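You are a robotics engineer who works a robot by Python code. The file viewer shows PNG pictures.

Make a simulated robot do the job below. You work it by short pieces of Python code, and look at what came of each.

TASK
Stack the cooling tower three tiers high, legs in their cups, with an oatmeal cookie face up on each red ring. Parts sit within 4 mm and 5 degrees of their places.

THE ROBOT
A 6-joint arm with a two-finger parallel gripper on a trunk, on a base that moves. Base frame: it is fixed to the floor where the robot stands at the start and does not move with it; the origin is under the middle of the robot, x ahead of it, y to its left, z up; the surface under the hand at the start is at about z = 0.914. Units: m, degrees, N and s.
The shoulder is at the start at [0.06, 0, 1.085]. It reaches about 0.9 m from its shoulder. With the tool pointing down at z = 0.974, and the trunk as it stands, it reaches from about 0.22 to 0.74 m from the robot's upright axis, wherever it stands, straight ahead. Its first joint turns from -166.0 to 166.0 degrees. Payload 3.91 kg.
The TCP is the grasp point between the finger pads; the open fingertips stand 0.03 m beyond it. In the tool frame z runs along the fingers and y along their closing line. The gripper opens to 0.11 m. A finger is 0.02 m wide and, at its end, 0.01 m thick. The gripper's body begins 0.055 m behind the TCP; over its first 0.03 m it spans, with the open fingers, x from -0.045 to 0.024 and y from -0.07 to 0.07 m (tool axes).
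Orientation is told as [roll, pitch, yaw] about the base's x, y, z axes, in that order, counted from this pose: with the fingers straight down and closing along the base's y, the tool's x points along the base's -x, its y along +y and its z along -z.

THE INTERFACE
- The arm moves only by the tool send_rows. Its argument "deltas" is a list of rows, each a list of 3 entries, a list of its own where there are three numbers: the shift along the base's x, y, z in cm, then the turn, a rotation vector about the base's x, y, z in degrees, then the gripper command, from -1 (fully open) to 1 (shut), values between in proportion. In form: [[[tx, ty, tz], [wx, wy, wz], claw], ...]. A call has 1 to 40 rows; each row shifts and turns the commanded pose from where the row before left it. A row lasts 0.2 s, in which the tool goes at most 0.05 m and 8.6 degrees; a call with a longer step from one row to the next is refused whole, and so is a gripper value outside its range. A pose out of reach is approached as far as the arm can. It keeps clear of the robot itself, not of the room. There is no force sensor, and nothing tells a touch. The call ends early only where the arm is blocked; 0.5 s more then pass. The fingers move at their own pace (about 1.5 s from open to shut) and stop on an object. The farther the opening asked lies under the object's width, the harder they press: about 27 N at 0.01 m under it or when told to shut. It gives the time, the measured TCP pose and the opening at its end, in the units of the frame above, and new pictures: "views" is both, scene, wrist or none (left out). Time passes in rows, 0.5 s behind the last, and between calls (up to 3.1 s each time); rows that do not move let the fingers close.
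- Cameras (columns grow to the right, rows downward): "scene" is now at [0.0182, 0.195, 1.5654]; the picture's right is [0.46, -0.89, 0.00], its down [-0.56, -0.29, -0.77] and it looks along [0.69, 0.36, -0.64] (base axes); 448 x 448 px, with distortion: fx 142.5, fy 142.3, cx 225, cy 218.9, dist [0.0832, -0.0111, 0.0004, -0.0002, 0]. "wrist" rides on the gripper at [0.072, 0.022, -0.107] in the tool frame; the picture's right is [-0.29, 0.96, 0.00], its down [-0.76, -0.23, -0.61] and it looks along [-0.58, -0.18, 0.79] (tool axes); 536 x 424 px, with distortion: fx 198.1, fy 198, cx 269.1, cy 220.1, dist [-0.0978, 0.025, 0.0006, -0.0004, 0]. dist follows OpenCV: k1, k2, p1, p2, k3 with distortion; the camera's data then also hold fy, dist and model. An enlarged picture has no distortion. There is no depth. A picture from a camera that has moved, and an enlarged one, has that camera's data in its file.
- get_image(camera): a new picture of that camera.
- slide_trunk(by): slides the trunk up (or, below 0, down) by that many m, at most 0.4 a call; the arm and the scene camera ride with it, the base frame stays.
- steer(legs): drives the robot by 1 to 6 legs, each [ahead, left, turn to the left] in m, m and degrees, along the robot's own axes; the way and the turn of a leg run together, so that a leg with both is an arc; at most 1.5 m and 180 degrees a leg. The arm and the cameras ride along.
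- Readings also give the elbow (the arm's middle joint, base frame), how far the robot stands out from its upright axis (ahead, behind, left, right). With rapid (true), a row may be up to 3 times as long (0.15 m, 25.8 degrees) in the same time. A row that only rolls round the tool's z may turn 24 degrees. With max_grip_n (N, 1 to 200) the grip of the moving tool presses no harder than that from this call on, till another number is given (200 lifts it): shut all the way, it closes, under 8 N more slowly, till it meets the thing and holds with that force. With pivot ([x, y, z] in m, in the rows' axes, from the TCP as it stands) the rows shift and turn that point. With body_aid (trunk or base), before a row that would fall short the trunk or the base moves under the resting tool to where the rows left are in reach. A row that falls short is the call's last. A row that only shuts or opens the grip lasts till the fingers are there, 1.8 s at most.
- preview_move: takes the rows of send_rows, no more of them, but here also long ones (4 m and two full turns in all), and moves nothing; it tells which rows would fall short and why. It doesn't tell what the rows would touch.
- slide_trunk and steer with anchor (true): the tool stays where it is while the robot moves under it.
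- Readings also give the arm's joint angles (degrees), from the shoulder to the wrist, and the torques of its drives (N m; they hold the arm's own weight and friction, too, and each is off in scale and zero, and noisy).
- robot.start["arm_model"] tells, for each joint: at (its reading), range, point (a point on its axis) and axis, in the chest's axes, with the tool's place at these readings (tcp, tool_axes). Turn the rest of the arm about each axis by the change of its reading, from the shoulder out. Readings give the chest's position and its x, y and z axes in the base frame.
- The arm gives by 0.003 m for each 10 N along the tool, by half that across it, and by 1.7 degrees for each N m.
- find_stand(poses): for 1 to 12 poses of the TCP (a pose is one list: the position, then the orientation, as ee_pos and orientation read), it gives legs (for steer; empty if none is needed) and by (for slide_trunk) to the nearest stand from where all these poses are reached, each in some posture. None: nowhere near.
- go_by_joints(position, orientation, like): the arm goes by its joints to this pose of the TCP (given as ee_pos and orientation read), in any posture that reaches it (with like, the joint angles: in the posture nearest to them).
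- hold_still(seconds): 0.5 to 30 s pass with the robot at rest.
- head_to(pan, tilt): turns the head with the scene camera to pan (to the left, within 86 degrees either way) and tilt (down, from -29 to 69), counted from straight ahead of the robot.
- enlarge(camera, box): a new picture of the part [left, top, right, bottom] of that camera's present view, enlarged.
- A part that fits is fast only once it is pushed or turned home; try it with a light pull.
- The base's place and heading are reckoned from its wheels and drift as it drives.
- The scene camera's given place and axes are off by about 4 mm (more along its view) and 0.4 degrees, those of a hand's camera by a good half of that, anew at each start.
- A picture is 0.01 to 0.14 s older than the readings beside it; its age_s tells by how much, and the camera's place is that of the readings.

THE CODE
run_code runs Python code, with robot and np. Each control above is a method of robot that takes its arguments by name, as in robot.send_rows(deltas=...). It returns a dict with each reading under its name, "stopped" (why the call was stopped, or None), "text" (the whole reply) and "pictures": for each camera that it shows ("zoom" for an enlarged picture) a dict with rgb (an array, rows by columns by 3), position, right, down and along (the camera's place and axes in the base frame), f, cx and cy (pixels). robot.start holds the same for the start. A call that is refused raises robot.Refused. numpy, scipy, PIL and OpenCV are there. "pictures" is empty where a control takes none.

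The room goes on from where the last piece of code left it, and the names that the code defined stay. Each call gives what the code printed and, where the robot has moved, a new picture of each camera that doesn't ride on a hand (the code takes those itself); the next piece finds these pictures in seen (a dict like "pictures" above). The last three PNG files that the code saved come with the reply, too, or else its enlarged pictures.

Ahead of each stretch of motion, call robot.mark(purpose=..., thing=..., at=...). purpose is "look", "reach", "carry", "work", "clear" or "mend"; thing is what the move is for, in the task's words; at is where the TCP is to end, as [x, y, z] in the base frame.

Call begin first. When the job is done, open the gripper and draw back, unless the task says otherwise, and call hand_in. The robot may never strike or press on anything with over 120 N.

Request:
begin()

```text
The code runs in /workdir/runs/start0.
t: 0.0
ee_pos: [0.5625, 0.4863, 1.0964]
orientation: [28.1, -5.1, 12.6]
finger_gap: 0.1098
joint angles: [-37.4, 59.9, 0.0, 27.6, 24.0, 76.5, 21.1]
joint torques: [-0.07, -23.87, -0.87, -7.72, 0.33, -0.36, 0.1]
elbow: [0.2995, 0.1829, 1.2935]
trunk travel left (down, up): [-0.525, 0.065]
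robot x, y, heading: [-0.0007, 0.0, -0.0]
stands out: [0.622, 0.296, 0.558, 0.296]
chest position: [0.0008, 0.0014, 1.084]
chest axes: [[1.0, 0.0, -0.001], [0.0, 1.0, -0.0015], [0.001, 0.0015, 1.0]]
head pan, tilt: [27.5, 39.4]
at 0 s; pictures: scene
```

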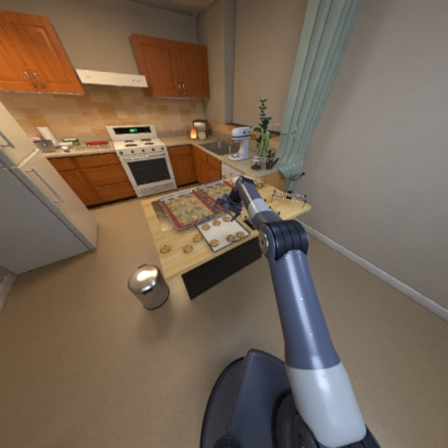

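```python
from PIL import Image
import cv2
print({k:(v if k not in ('pictures','text') else None) for k,v in robot.start.items()})
r=robot.enlarge(camera='scene',box=[135,140,325,300])
z=r['pictures']['zoom']; print({k:v for k,v in z.items() if k!='rgb'}, z['rgb'].shape)
Image.fromarray(z['rgb']).save('a.png')
r=robot.get_image(camera='wrist')
w=r['pictures']['wrist']; print({k:v for k,v in w.items() if k!='rgb'})
Image.fromarray(w['rgb']).resize((1072,848),Image.LANCZOS).save('b.png')
```

```text
{'stopped': None, 'text': None, 't': 0.0, 'ee_pos': [0.5625, 0.4863, 1.0964], 'orientation': [28.1, -5.1, 12.6], 'finger_gap': 0.1098, 'joint angles': [-37.4, 59.9, 0.0, 27.6, 24.0, 76.5, 21.1], 'joint torques': [-0.07, -23.87, -0.87, -7.72, 0.33, -0.36, 0.1], 'elbow': [0.2995, 0.1829, 1.2935], 'trunk travel left (down, up)': [-0.525, 0.065], 'robot x, y, heading': [-0.0007, 0.0, -0.0], 'stands out': [0.622, 0.296, 0.558, 0.296], 'chest position': [0.0008, 0.0014, 1.084], 'chest axes': [[1.0, 0.0, -0.001], [0.0, 1.0, -0.0015], [0.001, 0.0015, 1.0]], 'head pan, tilt': [27.5, 39.4], 'pictures': None, 'arm_model': {'at': [-37.37, 59.93, 0.0, 27.57, 23.96, 76.5, 21.11], 'range': [[-164.0, 164.0], [-84.0, 118.0], [0.0, 0.0], [2.0, 152.0], [-164.0, 164.0], [-115.0, 115.0], [-172.0, 172.0]], 'point': [[0.0591, -0.0013, -0.1654], [0.0589, -0.0016, 0.0002], [0.134, 0.0557, 0.0551], [0.2971, 0.1802, 0.2091], [0.3836, 0.2462, 0.184], [0.565, 0.3848, 0.1943], [0.5634, 0.4184, 0.1329]], 'axis': [[0.001, 0.0015, -1.0], [-0.607, 0.7947, 0.0006], [0.0, 0.0, 0.0], [-0.607, 0.7947, 0.0006], [0.7939, 0.6063, 0.0453], [-0.5692, 0.7149, 0.4062], [-0.0227, 0.4802, -0.8769]], 'slides': [False, False, False, False, False, False, False], 'tcp': [0.5603, 0.4832, 0.0146], 'tool_axes': [[-0.9717, -0.2168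, -0.0935], [-0.235, 0.85, 0.4715], [-0.0227, 0.4802, -0.8769]]}}
{'position': array([0.0182, 0.195 , 1.5654]), 'right': array([ 4.612e-01, -8.873e-01,  8.000e-04]), 'down': array([-0.5635, -0.2936, -0.7722]), 'along': array([ 0.6855,  0.3556, -0.6353]), 'f': 347.0, 'cx': 212.8, 'cy': 221.5, 'age_s': 0.043} (448, 448, 3)
{'position': array([0.4888, 0.4383, 1.1946]), 'right': array([0.0587, 0.8777, 0.4757]), 'down': array([ 0.8071, -0.3222,  0.4947]), 'along': array([ 0.5875,  0.3549, -0.7272]), 'f': 198.1, 'cx': 269.1, 'cy': 220.1, 'fy': 198.0, 'dist': array([-0.0978,  0.025 ,  0.0006, -0.0004,  0.    ]), 'model': 'radial', 'age_s': 0.027}
at 0 s; pictures: a.png, b.png
```

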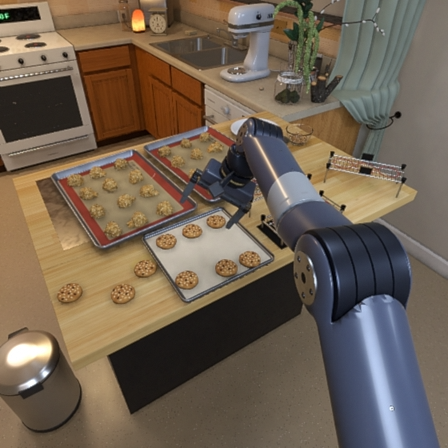

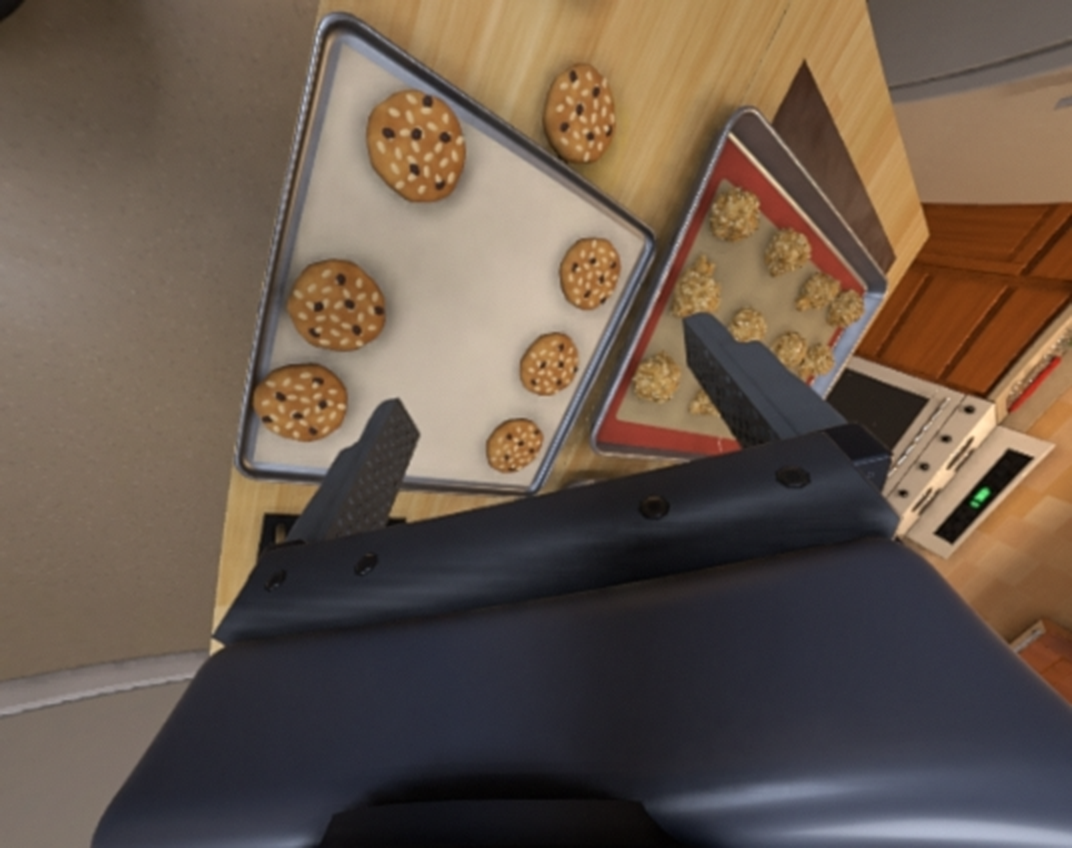

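```python
def zoom(cam,box,name,size=896):
    r=robot.enlarge(camera=cam,box=box)
    z=r['pictures']['zoom']
    im=Image.fromarray(z['rgb']); s=size/max(im.size)
    im.resize((int(im.size[0]*s),int(im.size[1]*s)),Image.LANCZOS).save(name)
    return z
z1=zoom('scene',[235,165,315,245],'a.png')
z2=zoom('scene',[262,178,312,228],'b.png')
z3=zoom('scene',[150,195,250,280],'c.png')
```

```text
at 0 s; pictures: a.png, b.png, c.png
```

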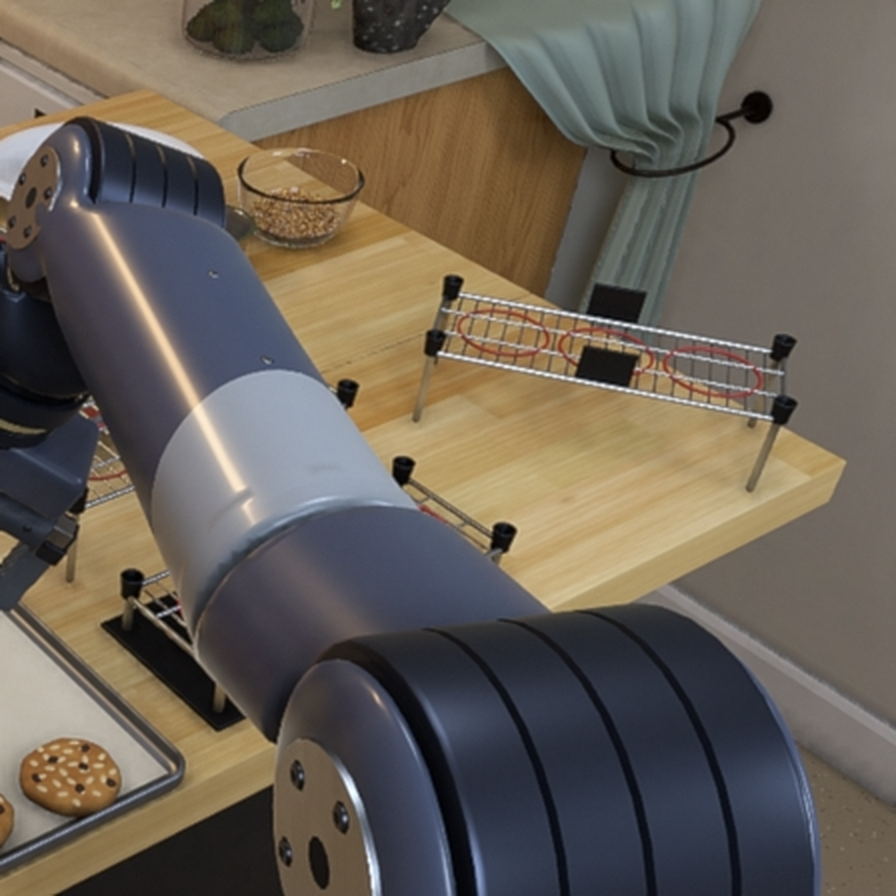

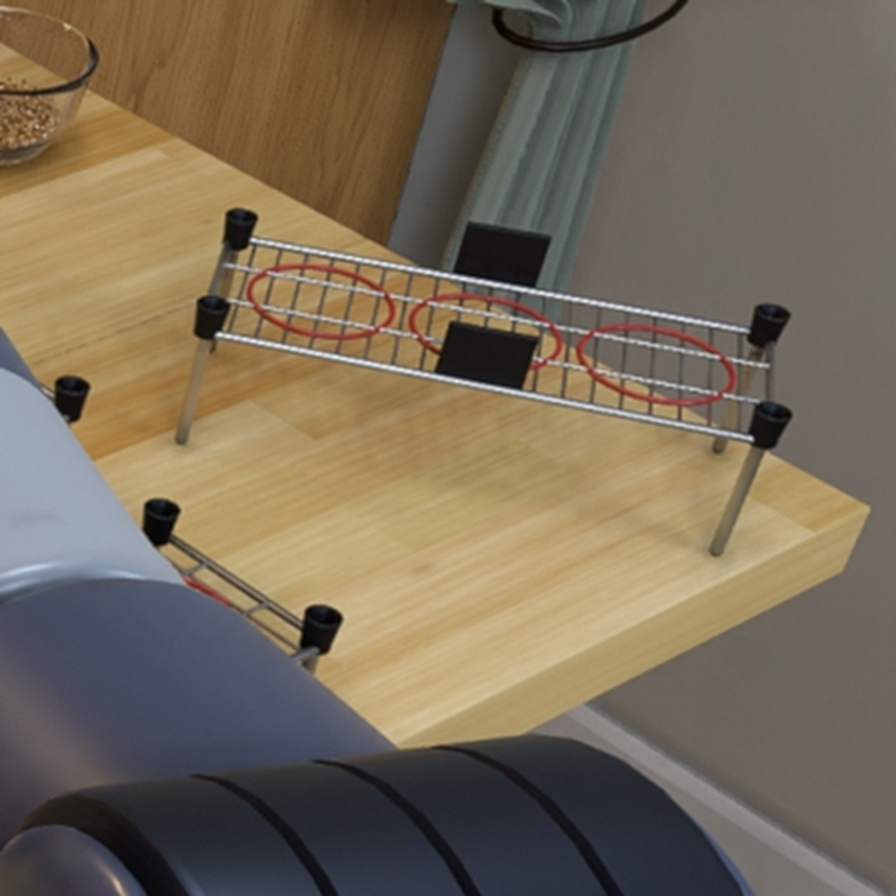

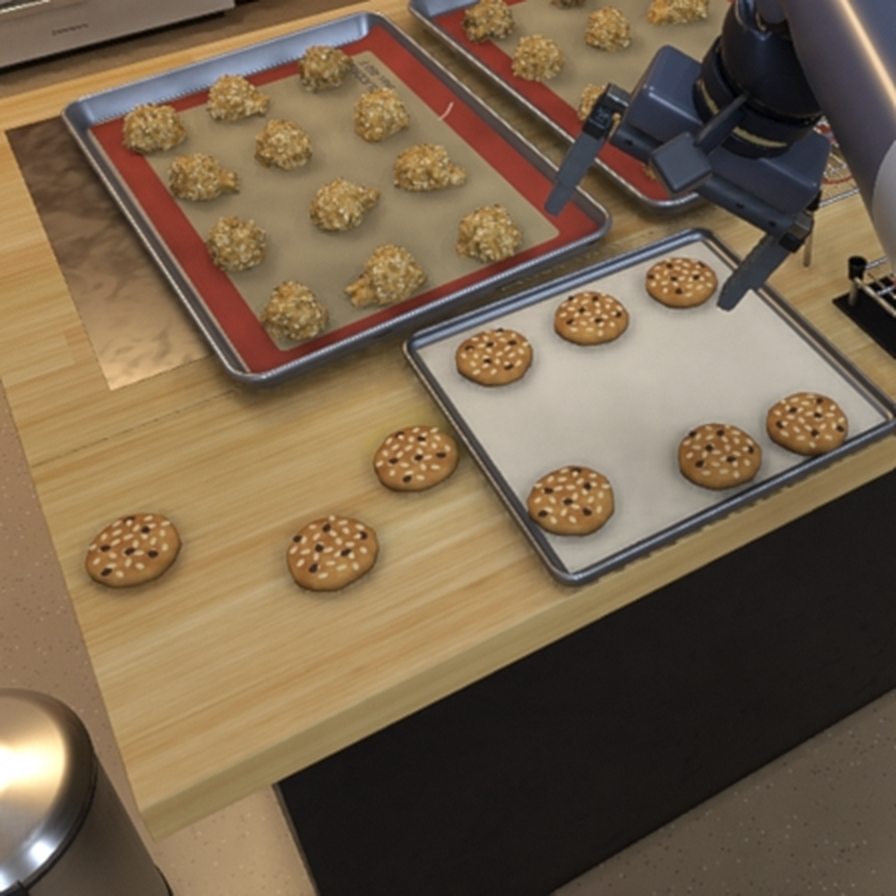

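```python
from scipy.spatial.transform import Rotation as Rot
np.set_printoptions(precision=4,suppress=True,linewidth=160)
def ray(p,u,v):
    if 'dist' in p and p.get('dist') is not None:
        K=np.array([[p['f'],0,p['cx']],[0,p.get('fy',p['f']),p['cy']],[0,0,1]])
        x,y=cv2.undistortPointsIter(np.array([[[u,v]]],float),K,np.array(p['dist'],float),None,None,(3,50,1e-9))[0,0]
    else:
        x=(u-p['cx'])/p['f']; y=(v-p['cy'])/p.get('fy',p['f'])
    d=x*np.array(p['right'])+y*np.array(p['down'])+np.array(p['along'])
    return np.array(p['position']),d/np.linalg.norm(d)
def onz(p,u,v,z):
    o,d=ray(p,u,v); return o+d*(z-o[2])/d[2]
def proj(p,X):
    X=np.atleast_2d(X)-np.array(p['position'])
    x=X@p['right']/(X@p['along']); y=X@p['down']/(X@p['along'])
    if p.get('dist') is not None:
        k1,k2,p1,p2,k3=p['dist']; r2=x*x+y*y; c=1+k1*r2+k2*r2**2+k3*r2**3
        x,y=x*c+2*p1*x*y+p2*(r2+2*x*x), y*c+p1*(r2+2*y*y)+2*p2*x*y
    return np.stack([p['cx']+p['f']*x,p['cy']+p.get('fy',p['f'])*y],1)
def Z(p,u,v,z,s=2):
    return onz(p,(u+.5)/s-.5,(v+.5)/s-.5,z)
for z in (z1,z2,z3): print(z['rgb'].shape,z['f'],z['cx'],z['cy'],z['along'])
print('cookies')
for uv in [(133,549),(332,552),(415,457),(494,356),(591,317),(682,281),(570,499),(720,455),(807,423)]:
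    print(uv,Z(z3,*uv,0.924))
print('table corners',Z(z3,140,806,.914),Z(z1,846,462,.914),Z(z1,145,91,.914))
print('tray',[Z(z3,*uv,.925) for uv in [(407,345),(700,231),(570,582),(893,424)]])
print('rack feet',[Z(z2,*uv,.914) for uv in [(181,442),(716,553),(719,451)]])
print('base',[Z(z1,*uv,.916) for uv in [(101,625),(218,730)]],'leg',Z(z1,70,580,.914))
for h in (.98,.99,1.0,1.01): print(h,[Z(z2,*uv,h) for uv in [(210,302),(772,410),(770,310),(240,215)]])
for h in (.95,.96,.97): print(h,[Z(z1,*uv,h) for uv in [(131,575),(402,462),(504,529)]])
```

```text
(448, 448, 3) 803.8 -50.5 300.8 [ 0.6855  0.3556 -0.6353]
(448, 448, 3) 1287.1 -323.4 365.8 [ 0.6855  0.3556 -0.6353]
(448, 448, 3) 649.8 334.3 141.0 [ 0.6855  0.3556 -0.6353]
cookies
(133, 549) [0.3249 0.7293 0.924 ]
(332, 552) [0.3802 0.6181 0.924 ]
(415, 457) [0.4691 0.6199 0.924 ]
(494, 356) [0.5769 0.6281 0.924 ]
(591, 317) [0.6469 0.5873 0.924 ]
(682, 281) [0.7165 0.546  0.924 ]
(570, 499) [0.4854 0.5093 0.924 ]
(720, 455) [0.5648 0.4401 0.924 ]
(807, 423) [0.6193 0.4    0.924 ]
table corners [0.2045 0.6069 0.914 ] [1.173  0.0329 0.914 ] [1.5813 0.719  0.914 ]
tray [array([0.5565, 0.6905, 0.925 ]), array([0.7795, 0.5616, 0.925 ]), array([0.428, 0.475, 0.925]), array([0.6447, 0.347 , 0.925 ])]
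rack feet [array([1.0847, 0.3181, 0.914 ]), array([1.1041, 0.0901, 0.914 ]), array([1.1915, 0.0969, 0.914 ])]
base [array([0.7571, 0.4364, 0.916 ]), array([0.7007, 0.3409, 0.916 ])] leg [0.7922 0.4719 0.914 ]
0.98 [array([1.0977, 0.3217, 0.98  ]), array([1.1168, 0.09  , 0.98  ]), array([1.2065, 0.0977, 0.98  ]), array([1.1862, 0.3281, 0.98  ])]
0.99 [array([1.0792, 0.3195, 0.99  ]), array([1.0981, 0.0918, 0.99  ]), array([1.1862, 0.0994, 0.99  ]), array([1.1662, 0.3258, 0.99  ])]
1.0 [array([1.0608, 0.3173, 1.    ]), array([1.0793, 0.0936, 1.    ]), array([1.1659, 0.1011, 1.    ]), array([1.1463, 0.3235, 1.    ])]
1.01 [array([1.0423, 0.3152, 1.01  ]), array([1.0605, 0.0954, 1.01  ]), array([1.1456, 0.1027, 1.01  ]), array([1.1263, 0.3212, 1.01  ])]
0.95 [array([0.7713, 0.4252, 0.95  ]), array([0.9707, 0.3076, 0.95  ]), array([0.9256, 0.2312, 0.95  ])]
0.96 [array([0.7591, 0.4215, 0.96  ]), array([0.9552, 0.3057, 0.96  ]), array([0.9109, 0.2306, 0.96  ])]
0.97 [array([0.7469, 0.4178, 0.97  ]), array([0.9398, 0.3039, 0.97  ]), array([0.8961, 0.23  , 0.97  ])]
at 0 s; pictures: none, as the robot has not moved
```

```python
r=robot.enlarge(camera='scene',box=[135,140,325,300]); z0=r['pictures']['zoom']
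A=Z(z3,140,806,.914)[:2];B=Z(z1,846,462,.914)[:2]
U=(B-A)/np.linalg.norm(B-A); V=np.array([-U[1],U[0]]); print(U,V,A@V,np.degrees(np.arctan2(V[1],V[0])))
uv=lambda p:np.array([p[:2]@U,p[:2]@V])
print('pedestal foot',uv(onz(z0,130,414,0)),uv(onz(z0,300,313,0)))
print('bin',uv(onz(z0,45,410,0)))
P=0.38*U+0.30*V; print(P)
print(robot.find_stand(poses=[[0.325,0.729,0.95,0,0,90],[0.325,0.729,1.04,0,0,90],[1.14,0.207,1.02,0,0,5],[1.14,0.207,1.12,0,0,5],[0.83,0.32,1.2,0,0,-30],[0.62,0.4,0.95,0,0,60]])['text'])
```

```text
[ 0.8603 -0.5098] [0.5098 0.8603] 0.6263388260012732 59.34835078076885
pedestal foot [-0.0544  0.8862] [0.9119 0.8868]
bin [-0.357   1.0932]
[0.4799 0.0644]
legs: [[0.6, 0.225, 0.0], [0.0, 0.0, 30.0]]
by: -0.1
at 0 s; pictures: scene, 007_zoom.png
```

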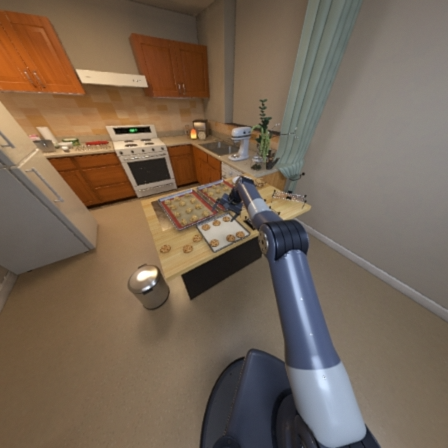

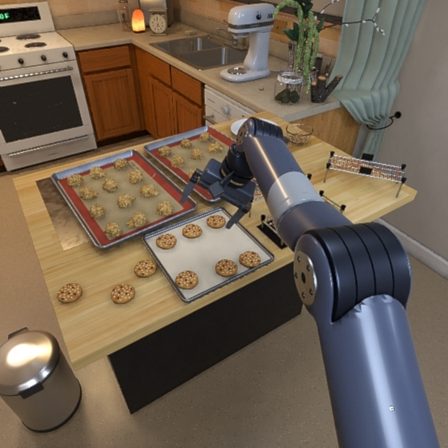

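```python
P=0.38*U+0.32*V; th=np.radians(59.3)
c,s=np.cos(-th/2),np.sin(-th/2)
tw=np.array([[c,-s],[s,c]])@P*(th/2)/np.sin(th/2); print(P,tw)
robot.mark(purpose='reach',thing='oatmeal cookie',at=[0.36,0.81,1.096])
r=robot.steer(legs=[[float(tw[0]),float(tw[1]),59.3]])
print(r['text'])
robot.mark(purpose='look',thing='cooling tower',at=list(r['ee_pos']))
r=robot.head_to(pan=-22,tilt=52)
print(r['text'])
```

```text
[0.49   0.0816] [ 0.4877 -0.1794]
t: 3.1
ee_pos: [0.3662, 0.8181, 1.0987]
orientation: [28.0, -5.3, 71.7]
finger_gap: 0.1098
joint angles: [-37.5, 59.9, 0.0, 27.4, 23.9, 76.6, 21.2]
joint torques: [0.7, -22.85, -1.05, -7.38, 0.42, -0.27, 0.09]
elbow: [0.4909, 0.4373, 1.2941]
trunk travel left (down, up): [-0.525, 0.065]
robot x, y, heading: [0.4931, 0.0874, 59.0]
stands out: [0.621, 0.296, 0.559, 0.296]
chest position: [0.4934, 0.0875, 1.085]
chest axes: [[0.5158, 0.8567, -0.0007], [-0.8567, 0.5158, -0.0016], [-0.001, 0.0014, 1.0]]
head pan, tilt: [27.5, 39.4]
cut short: leg 1
t: 4.7
ee_pos: [0.3664, 0.8182, 1.0966]
orientation: [28.0, -5.3, 71.6]
finger_gap: 0.1098
joint angles: [-37.4, 60.0, 0.0, 27.3, 23.9, 76.7, 21.3]
joint torques: [-0.08, -23.65, -0.87, -7.67, 0.33, -0.32, 0.09]
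elbow: [0.4928, 0.4353, 1.291]
trunk travel left (down, up): [-0.525, 0.065]
robot x, y, heading: [0.493, 0.0873, 59.0]
stands out: [0.622, 0.296, 0.559, 0.296]
chest position: [0.4935, 0.0876, 1.085]
chest axes: [[0.5162, 0.8565, -0.001], [-0.8565, 0.5162, -0.0014], [-0.0007, 0.0016, 1.0]]
head pan, tilt: [-22.0, 52.1]
at 5 s; pictures: scene
```

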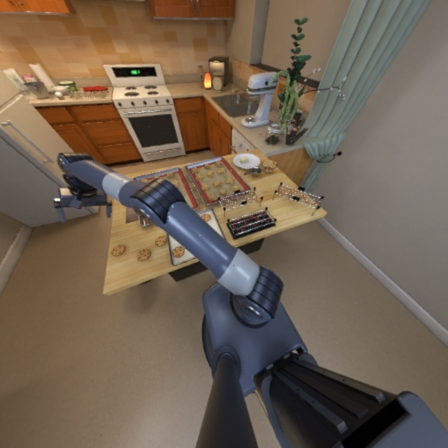

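```python
S=seen['scene']; print({k:v for k,v in S.items() if k!='rgb'})
za=zoom('scene',[212,180,287,255],'a.png',1344)
zb=zoom('scene',[262,165,337,240],'b.png',1344)
zc=zoom('scene',[95,170,295,370],'c.png')
```

```text
{'position': array([0.3913, 0.1609, 1.5474]), 'right': array([ 0.6004, -0.7997,  0.0017]), 'down': array([-0.6305, -0.4747, -0.6141]), 'along': array([ 0.4919,  0.3676, -0.7892]), 'f': 142.5, 'cx': 225.0, 'cy': 218.9, 'fy': 142.3, 'dist': array([ 0.0832, -0.0111,  0.0004, -0.0002,  0.    ]), 'model': 'radial', 'age_s': 0.018}
at 5 s; pictures: a.png, b.png, c.png
```

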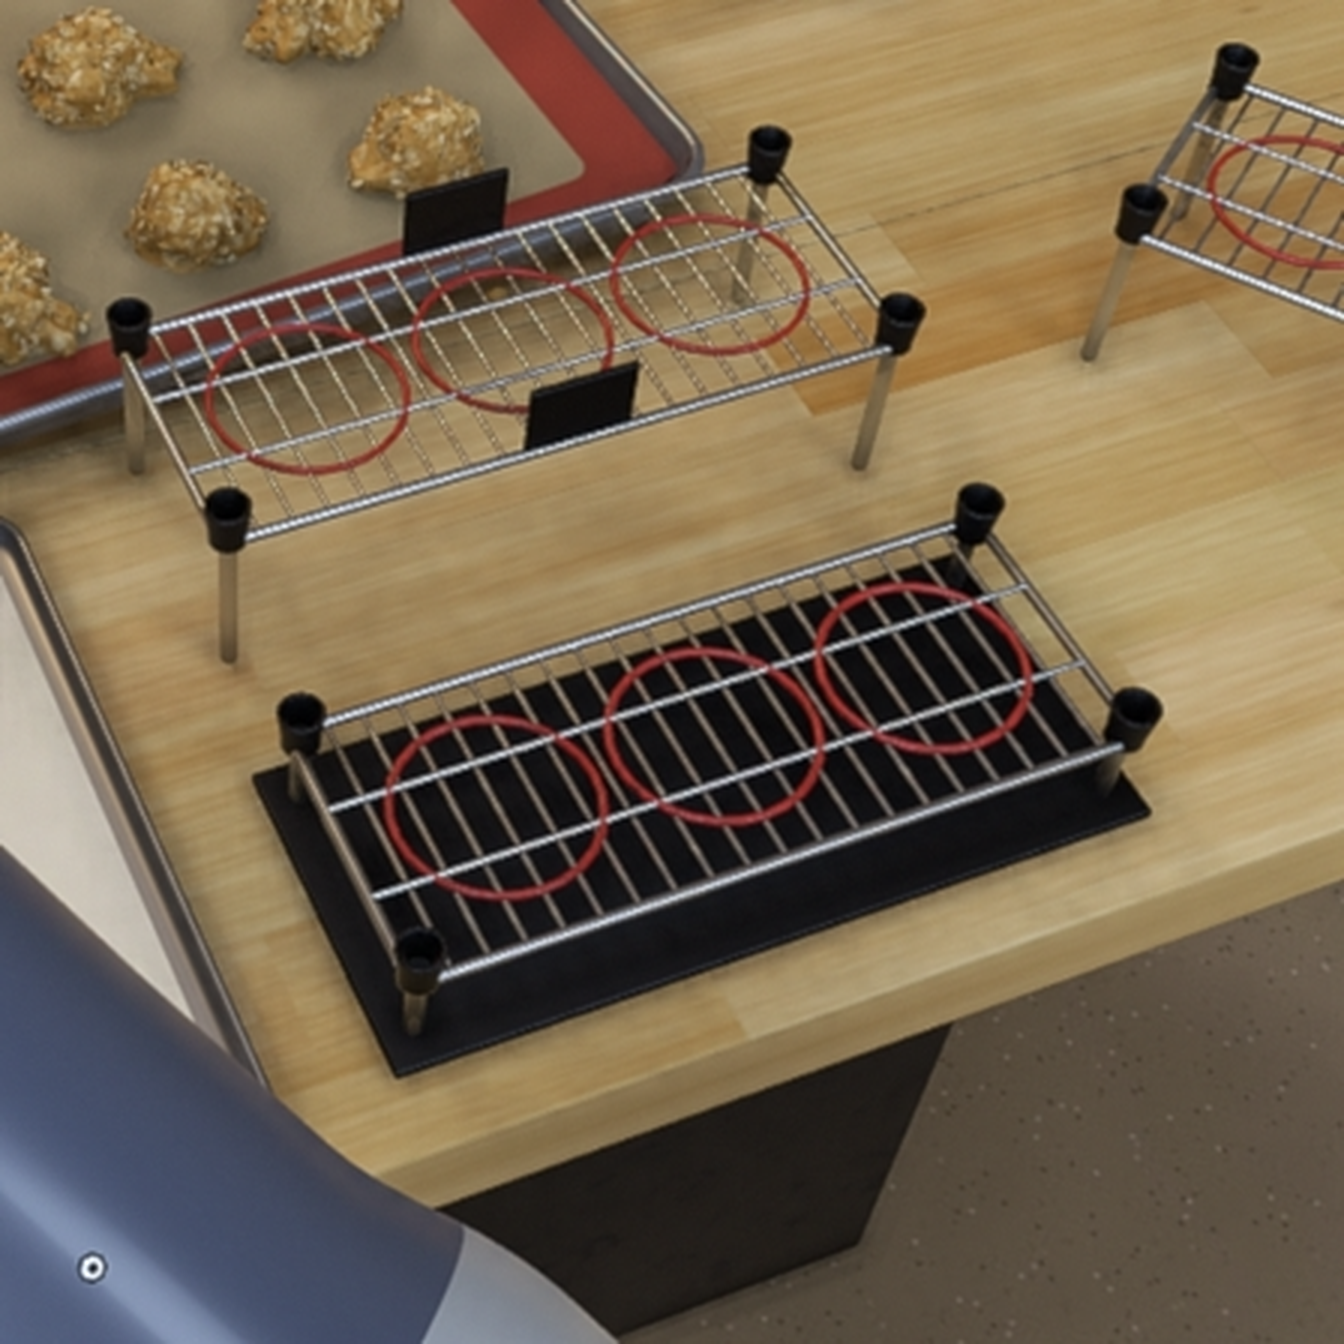

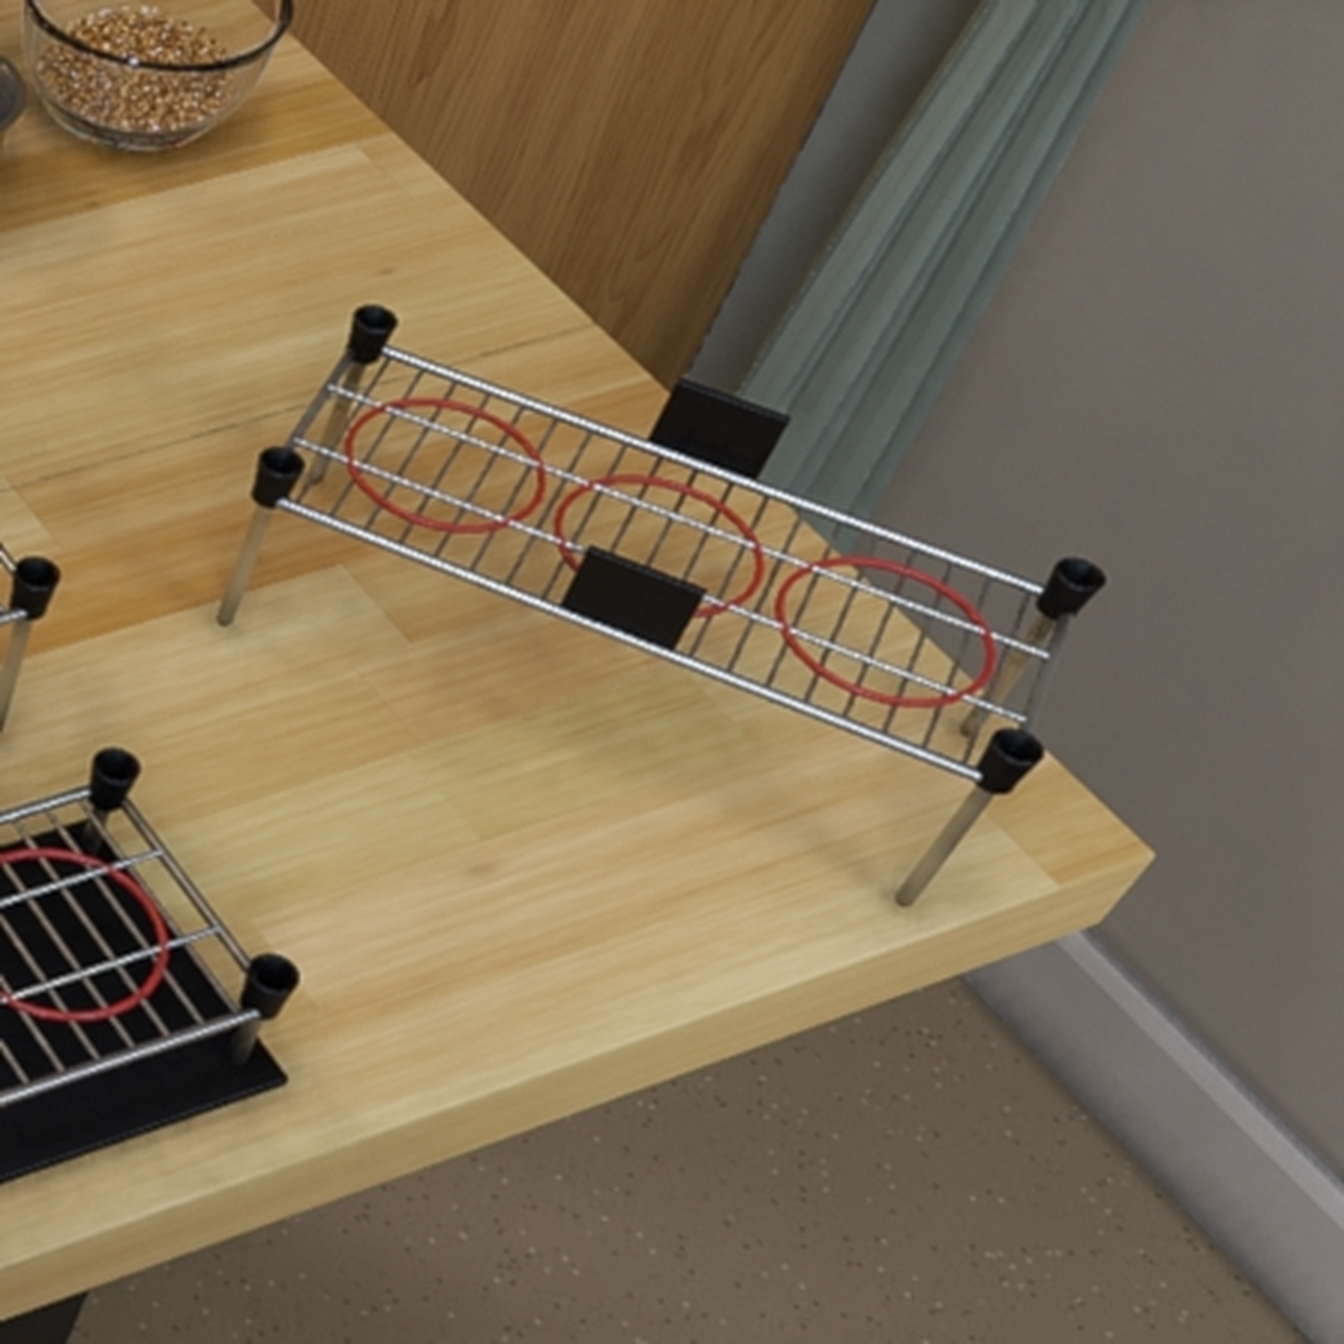

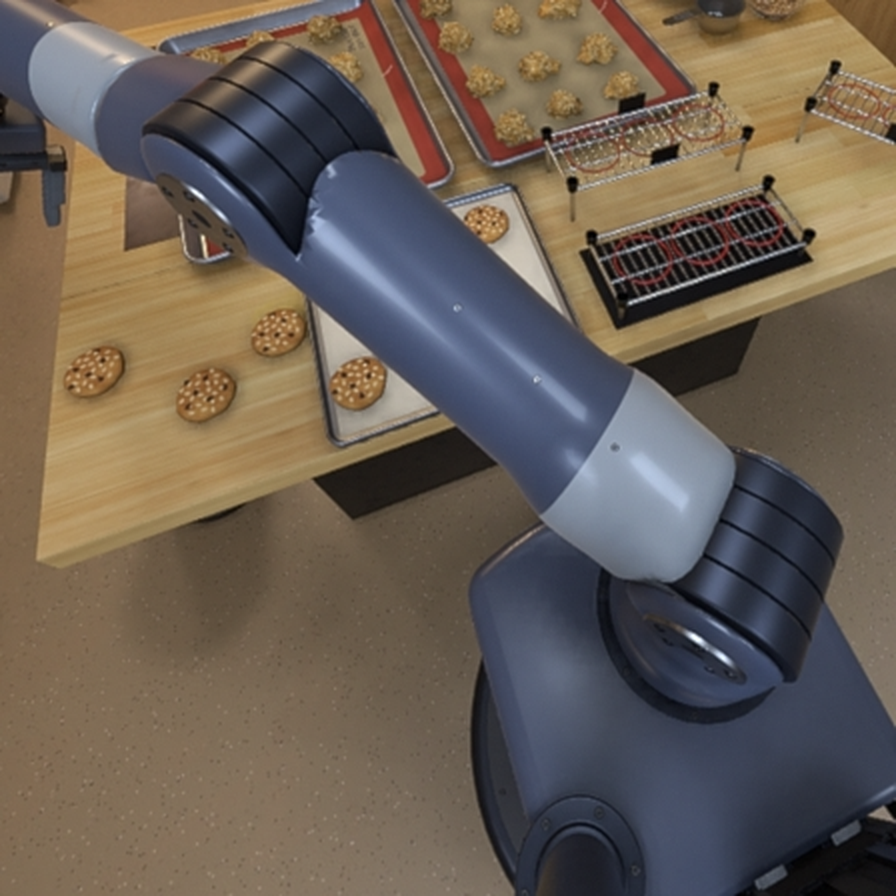

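```python
from scipy.optimize import least_squares
def px(u,v,s): return np.array([(u+.5)/s-.5,(v+.5)/s-.5])
def R2(a): a=np.radians(a); return np.array([[np.cos(a),-np.sin(a),0],[np.sin(a),np.cos(a),0],[0,0,1]])
cor=[(-1,1),(1,1),(1,-1),(-1,-1)]
obs=[] # (pic, px, rack, kind, corner)
for k,p in enumerate([(301,709),(980,497),(1137,704),(420,945)]): obs.append((za,px(*p,3),0,'cup',k))
for k,p in enumerate([(296,795),None,(1105,787),(412,1028)]):
    if p: obs.append((za,px(*p,3),0,'foot',k))
for k,p in enumerate([(129,310),(770,138),(902,307),(228,502)]): obs.append((za,px(*p,3),1,'cup',k))
for k,p in enumerate([(136,467),(737,299),(859,463),(229,656)]): obs.append((za,px(*p,3),1,'foot',k))
for k,p in enumerate([(404,197),(509,169),(638,363),(531,393)]): obs.append((za,px(*p,3),1,'tab',k))
for k,p in enumerate([(374,318),(1080,574),(1017,746),(281,461)]): obs.append((zb,px(*p,3),2,'cup',k))
for k,p in enumerate([(316,478),(968,730),(904,900),(225,620)]): obs.append((zb,px(*p,3),2,'foot',k))
for k,p in enumerate([(679,379),(790,418),(706,592),(591,547)]): obs.append((zb,px(*p,3),2,'tab',k))
def model(x,rk,kind,k):
    c=x[3*rk:3*rk+3]; L,W,h0,h1,tw,ty,th=x[9:16]
    a,b=cor[k]
    if kind=='cup': q=[a*L/2,b*W/2,h0 if rk==0 else h1]
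    if kind=='foot': q=[a*L/2,b*W/2,0.003 if rk==0 else 0]
    if kind=='tab': q=[a*tw/2,b*ty/2,th]
    return R2(c[2])@q+[c[0],c[1],.914]
f=lambda x:np.concatenate([proj(p,model(x,rk,kind,k))[0]-u for p,u,rk,kind,k in obs])
s=least_squares(f,[.84,.33,-30,.9,.45,-30,1.14,.2,-85,.23,.09,.045,.075,.04,.09,.085]); print(s.x, np.abs(s.fun).max(), s.fun.std())
X0=s.x
def redpts(p):
    im=p['rgb'].astype(float); m=(im[...,0]>1.9*im[...,1])&(im[...,0]>1.6*im[...,2])&(im[...,0]>70)
    v,u=np.nonzero(m); return np.stack([u,v],1).astype(float)
def rays(p,UV):
    UV=np.asarray(UV,float)
    if p.get('dist') is not None:
        K=np.array([[p['f'],0,p['cx']],[0,p.get('fy',p['f']),p['cy']],[0,0,1]])
        xy=cv2.undistortPointsIter(UV[:,None,:],K,np.array(p['dist'],float),None,None,(3,50,1e-9))[:,0]
    else: xy=(UV-[p['cx'],p['cy']])/p['f']
    return xy[:,:1]*p['right']+xy[:,1:]*p['down']+p['along']
def onzN(p,UV,z):
    d=rays(p,UV); o=np.array(p['position']); return o+d*((z-o[2])/d[:,2:])
def fitcircle(P,c0,r0,tol=0.005):
    c=np.array([c0[0],c0[1],r0])
    for t in (tol*2,tol,tol/2):
        e=np.hypot(*(P[:,:2]-c[:2]).T)-c[2]; Q=P[np.abs(e)<t]
        c=least_squares(lambda c:np.hypot(*(Q[:,:2]-c[:2]).T)-c[2],c,loss='soft_l1',f_scale=0.001).x
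    return c,len(Q)
for rk,p,hs in ((0,za,(.026,.030,.034)),(1,za,(.056,.06,.064)),(2,zb,(.056,.06,.064))):
  for h in hs:
    P=onzN(p,redpts(p),.914+h); c=X0[3*rk:3*rk+3]
    Q=(P-[c[0],c[1],0])@R2(c[2])
    print(rk,h,[fitcircle(Q,(d,0),.03,.003)[0] for d in (-.068,0,.068)])
print('cookies',[Z(zc,*q,.924) for q in [(94,371),(206,394),(279,332),(358,383)]])
print('corner',Z(zb,1156,855,.914,3),Z(zc,36,558,.914))
w=robot.get_image(camera='wrist')['pictures']['wrist']
Image.fromarray(w['rgb']).resize((1072,848),Image.LANCZOS).save('b.png')
```

```text
[  0.8394   0.3218 -31.6592   0.9173   0.4459 -31.7989   1.1362   0.1993 -86.4191   0.2277   0.0869   0.045    0.0717   0.0356   0.0943   0.0858] 1.404007072301681 0.41640810368337156
0 0.026 [array([-0.0681,  0.0036,  0.0314]), array([0.0029, 0.0036, 0.0314]), array([0.074 , 0.0035, 0.0314])]
0 0.03 [array([-0.0696,  0.0011,  0.0312]), array([0.001 , 0.0011, 0.0312]), array([0.0716, 0.0011, 0.0312])]
0 0.034 [array([-0.0712, -0.0014,  0.031 ]), array([-0.001 , -0.0014,  0.031 ]), array([ 0.0692, -0.0014,  0.031 ])]
1 0.056 [array([-0.0694,  0.0022,  0.0312]), array([0.0015, 0.0027, 0.0313]), array([0.0725, 0.003 , 0.0314])]
1 0.06 [array([-0.071 , -0.0014,  0.031 ]), array([-0.0005, -0.0009,  0.0311]), array([ 0.07  , -0.0007,  0.0312])]
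1 0.064 [array([-0.0726, -0.005 ,  0.0308]), array([-0.0026, -0.0045,  0.0309]), array([ 0.0674, -0.0043,  0.0309])]
2 0.056 [array([-0.0711,  0.0042,  0.0314]), array([-0.0001,  0.0044,  0.0314]), array([0.0709, 0.0043, 0.0315])]
2 0.06 [array([-0.0707, -0.001 ,  0.0312]), array([-0.0002, -0.0008,  0.0312]), array([ 0.0703, -0.0009,  0.0313])]
2 0.064 [array([-0.0702, -0.0062,  0.031 ]), array([-0.0003, -0.006 ,  0.031 ]), array([ 0.0698, -0.0061,  0.031 ])]
cookies [array([0.3427, 0.733 , 0.924 ]), array([0.396 , 0.6209, 0.924 ]), array([0.4837, 0.6201, 0.924 ]), array([0.4944, 0.5096, 0.924 ])]
corner [1.1673 0.0238 0.914 ] [0.2173 0.614  0.914 ]
at 5 s; pictures: b.png
```

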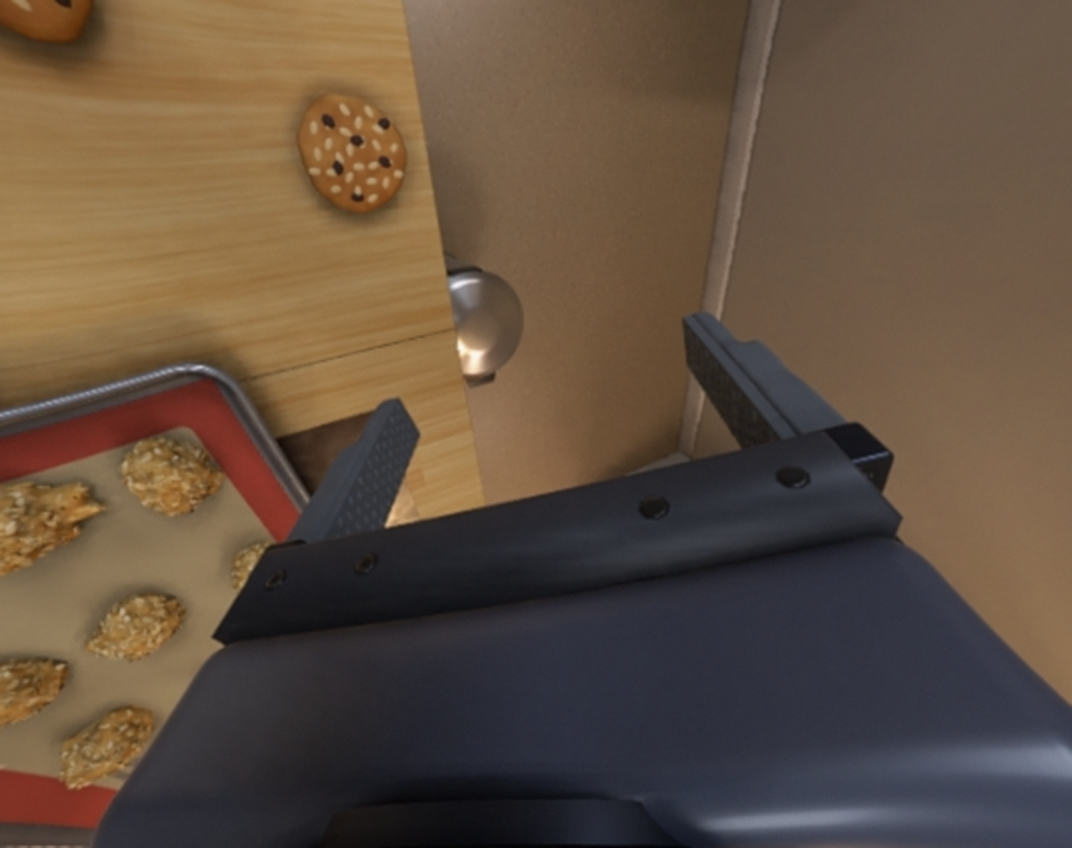

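```python
R0=np.diag([-1.,1,-1])
def toolR(o): return Rot.from_euler('xyz',o,degrees=True).as_matrix()@R0
def snap(cam,box=None):
    r=robot.get_image(camera=cam) if box is None else robot.enlarge(camera=cam,box=[int(round(b)) for b in box])
    p=dict(r['pictures'][cam if box is None else 'zoom'])
    return p,r
p,rr=snap('wrist'); print(rr.keys()); 
last=r
def savep(p,name,s=2):
    im=Image.fromarray(p['rgb']); im.resize((im.size[0]*s,im.size[1]*s),Image.LANCZOS).save(name)
fa,_=snap('wrist',[150,185,240,275]); fb,_=snap('wrist',[325,140,415,230]); fc,_=snap('wrist',[131,31,221,121])
savep(fa,'a.png');savep(fb,'b.png');savep(fc,'c.png')
print(fa['rgb'].shape,fa['f'])
```

```text
dict_keys(['stopped', 'text', 'taken', 'pictures'])
(421, 536, 3) 890.5
at 5 s; pictures: a.png, b.png, c.png
```

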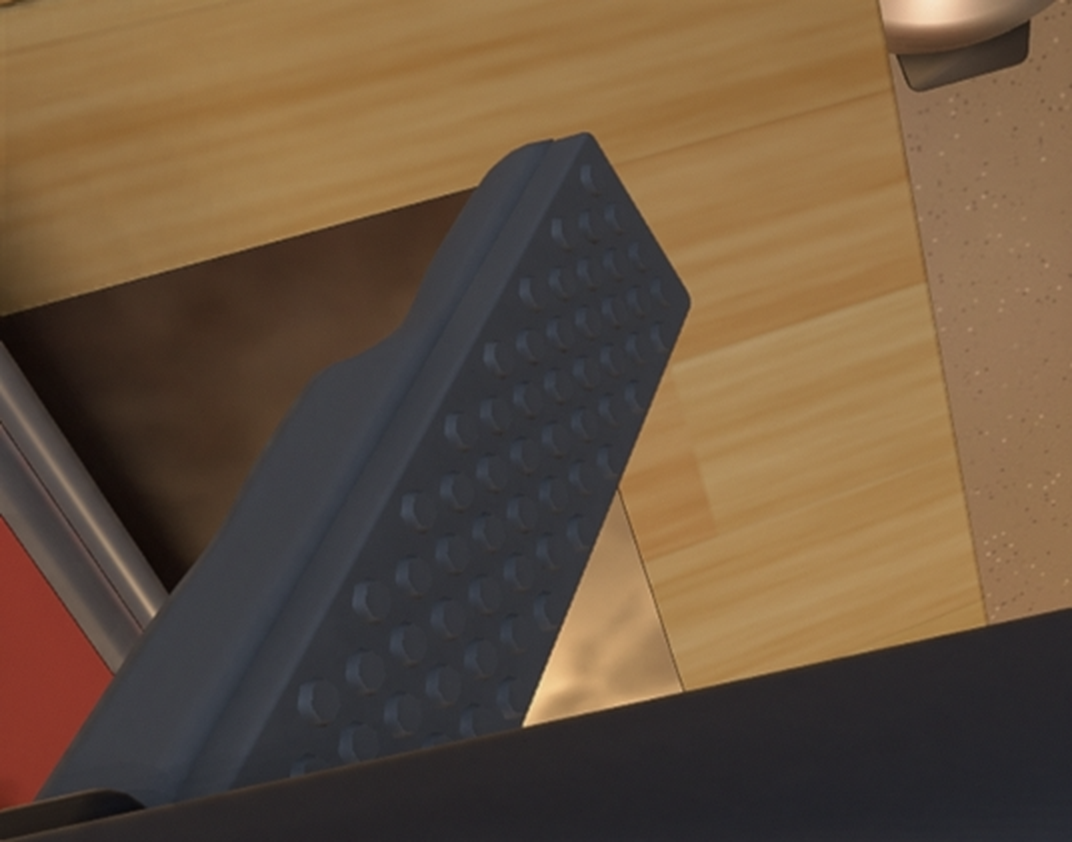

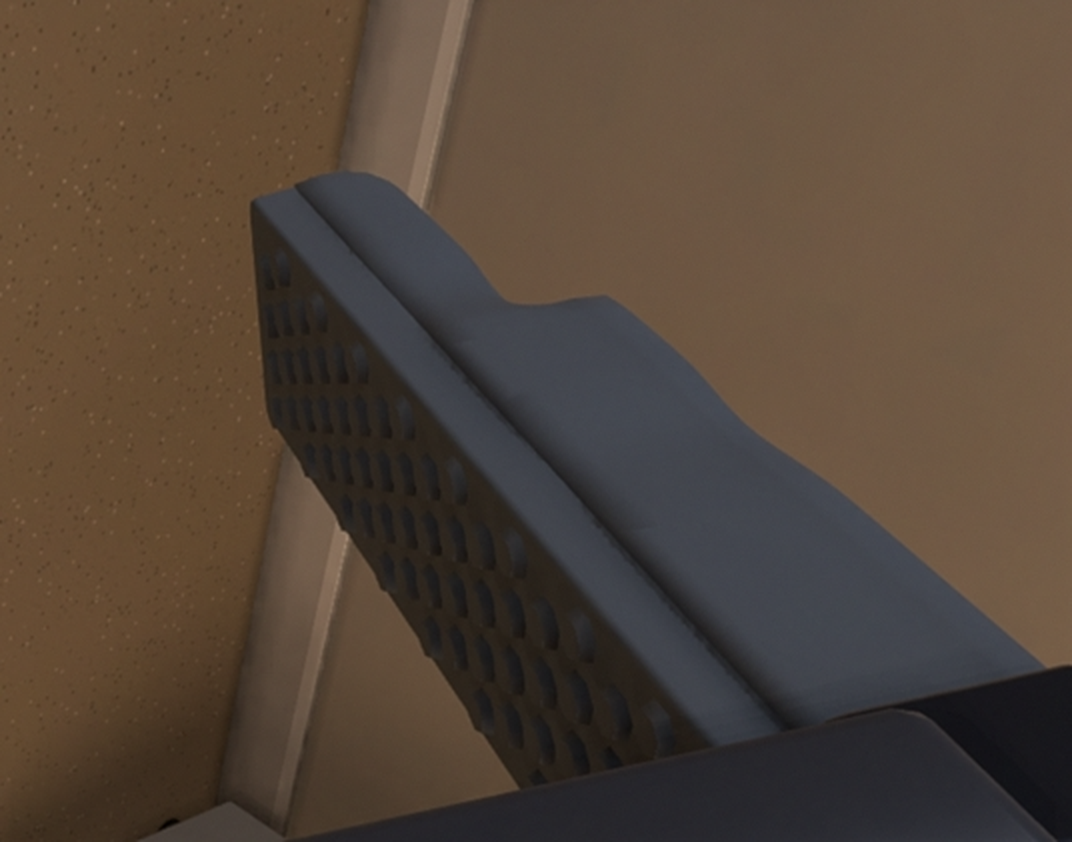

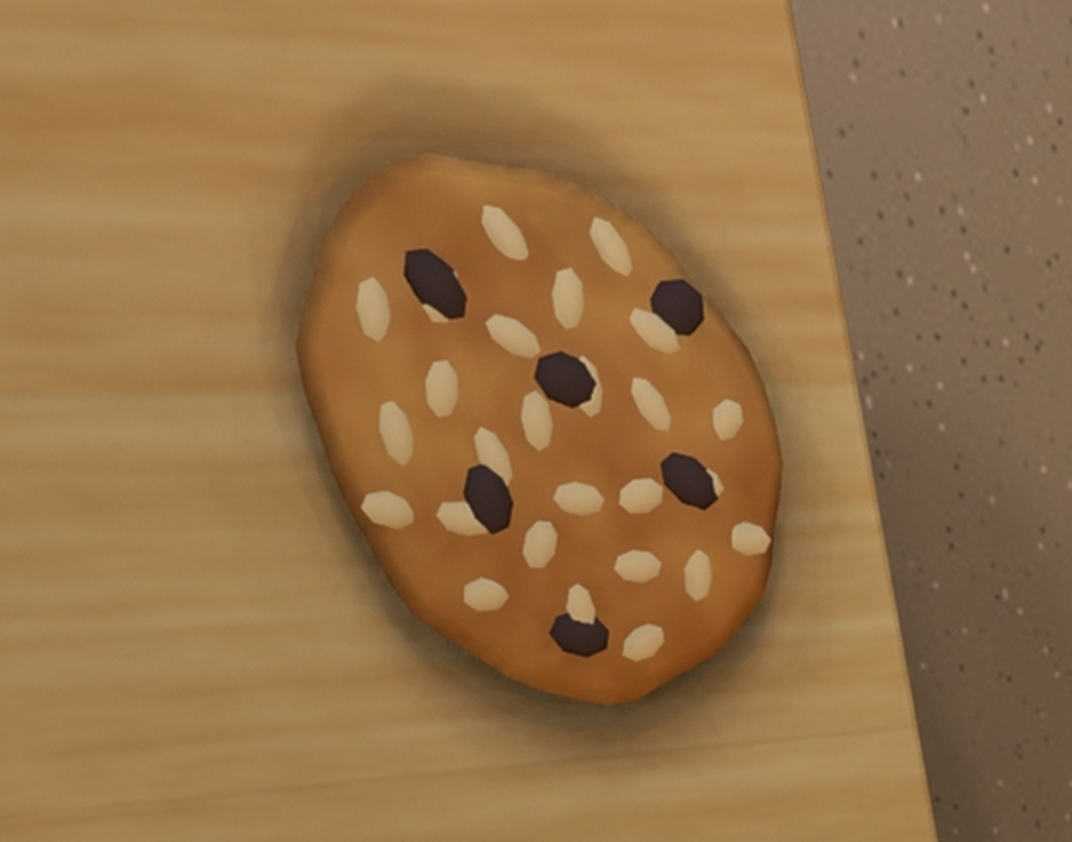

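```python
def intool(p,r):
    R=toolR(r['orientation']); q=dict(p)
    q['position']=R.T@(np.array(p['position'])-r['ee_pos'])
    for k in('right','down','along'): q[k]=R.T@p[k]
    return q
ta,tb=intool(fa,last),intool(fb,last)
print(ta['position'],ta['right'],ta['down'],ta['along'])
def ony(p,u,y):
    o,d=ray(p,*u); return o+d*(y-o[1])/d[1]
A_=[(591,131),(691,302),(232,785),(523,725)]; B_=[(250,202),(269,423),(718,745),(520,785)]
for q in A_: print('A',ony(ta,px(*q,2),-.0549),onz(ta,*px(*q,2),.03))
for q in B_: print('B',ony(tb,px(*q,2),.0549),onz(tb,*px(*q,2),.03))
def ortho(p,c,z,half,res=0.0002,yaw=0):
    n=int(2*half/res); g=(np.arange(n)-n/2+.5)*res
    gx,gy=np.meshgrid(g,-g)
    P=np.stack([gx.ravel(),gy.ravel(),np.zeros(n*n)],1)@R2(yaw).T+[c[0],c[1],z]
    m=proj(p,P).reshape(n,n,2).astype(np.float32)
    return cv2.remap(p['rgb'],m[...,0],m[...,1],cv2.INTER_CUBIC)
c=onz(fc,270,215,.92); print(c)
Image.fromarray(ortho(fc,c,.92,.05,.000125)).save('a.png')
```

```text
[ 0.0721  0.0214 -0.1069] [-0.2956  0.9553 -0.0018] [-0.7605 -0.2364 -0.6049] [-0.5782 -0.1774  0.7963]
A [ 0.0118 -0.0549  0.0273] [ 0.0106 -0.0564  0.03  ]
A [-0.0071 -0.0549  0.0267] [-0.0091 -0.0568  0.03  ]
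A [ 0.0119 -0.0549 -0.0433] [-0.0575 -0.1428  0.03  ]
A [-0.0072 -0.0549 -0.0236] [-0.0582 -0.1039  0.03  ]
B [0.0126 0.0549 0.0245] [0.0101 0.0563 0.03  ]
B [-0.0069  0.0549  0.0245] [-0.0102  0.0563  0.03  ]
B [ 0.0132  0.0549 -0.0455] [-0.0591  0.0961  0.03  ]
B [-0.0061  0.0549 -0.025 ] [-0.0586  0.0774  0.03  ]
[0.3344 0.7344 0.92  ]
at 5 s; pictures: a.png
```

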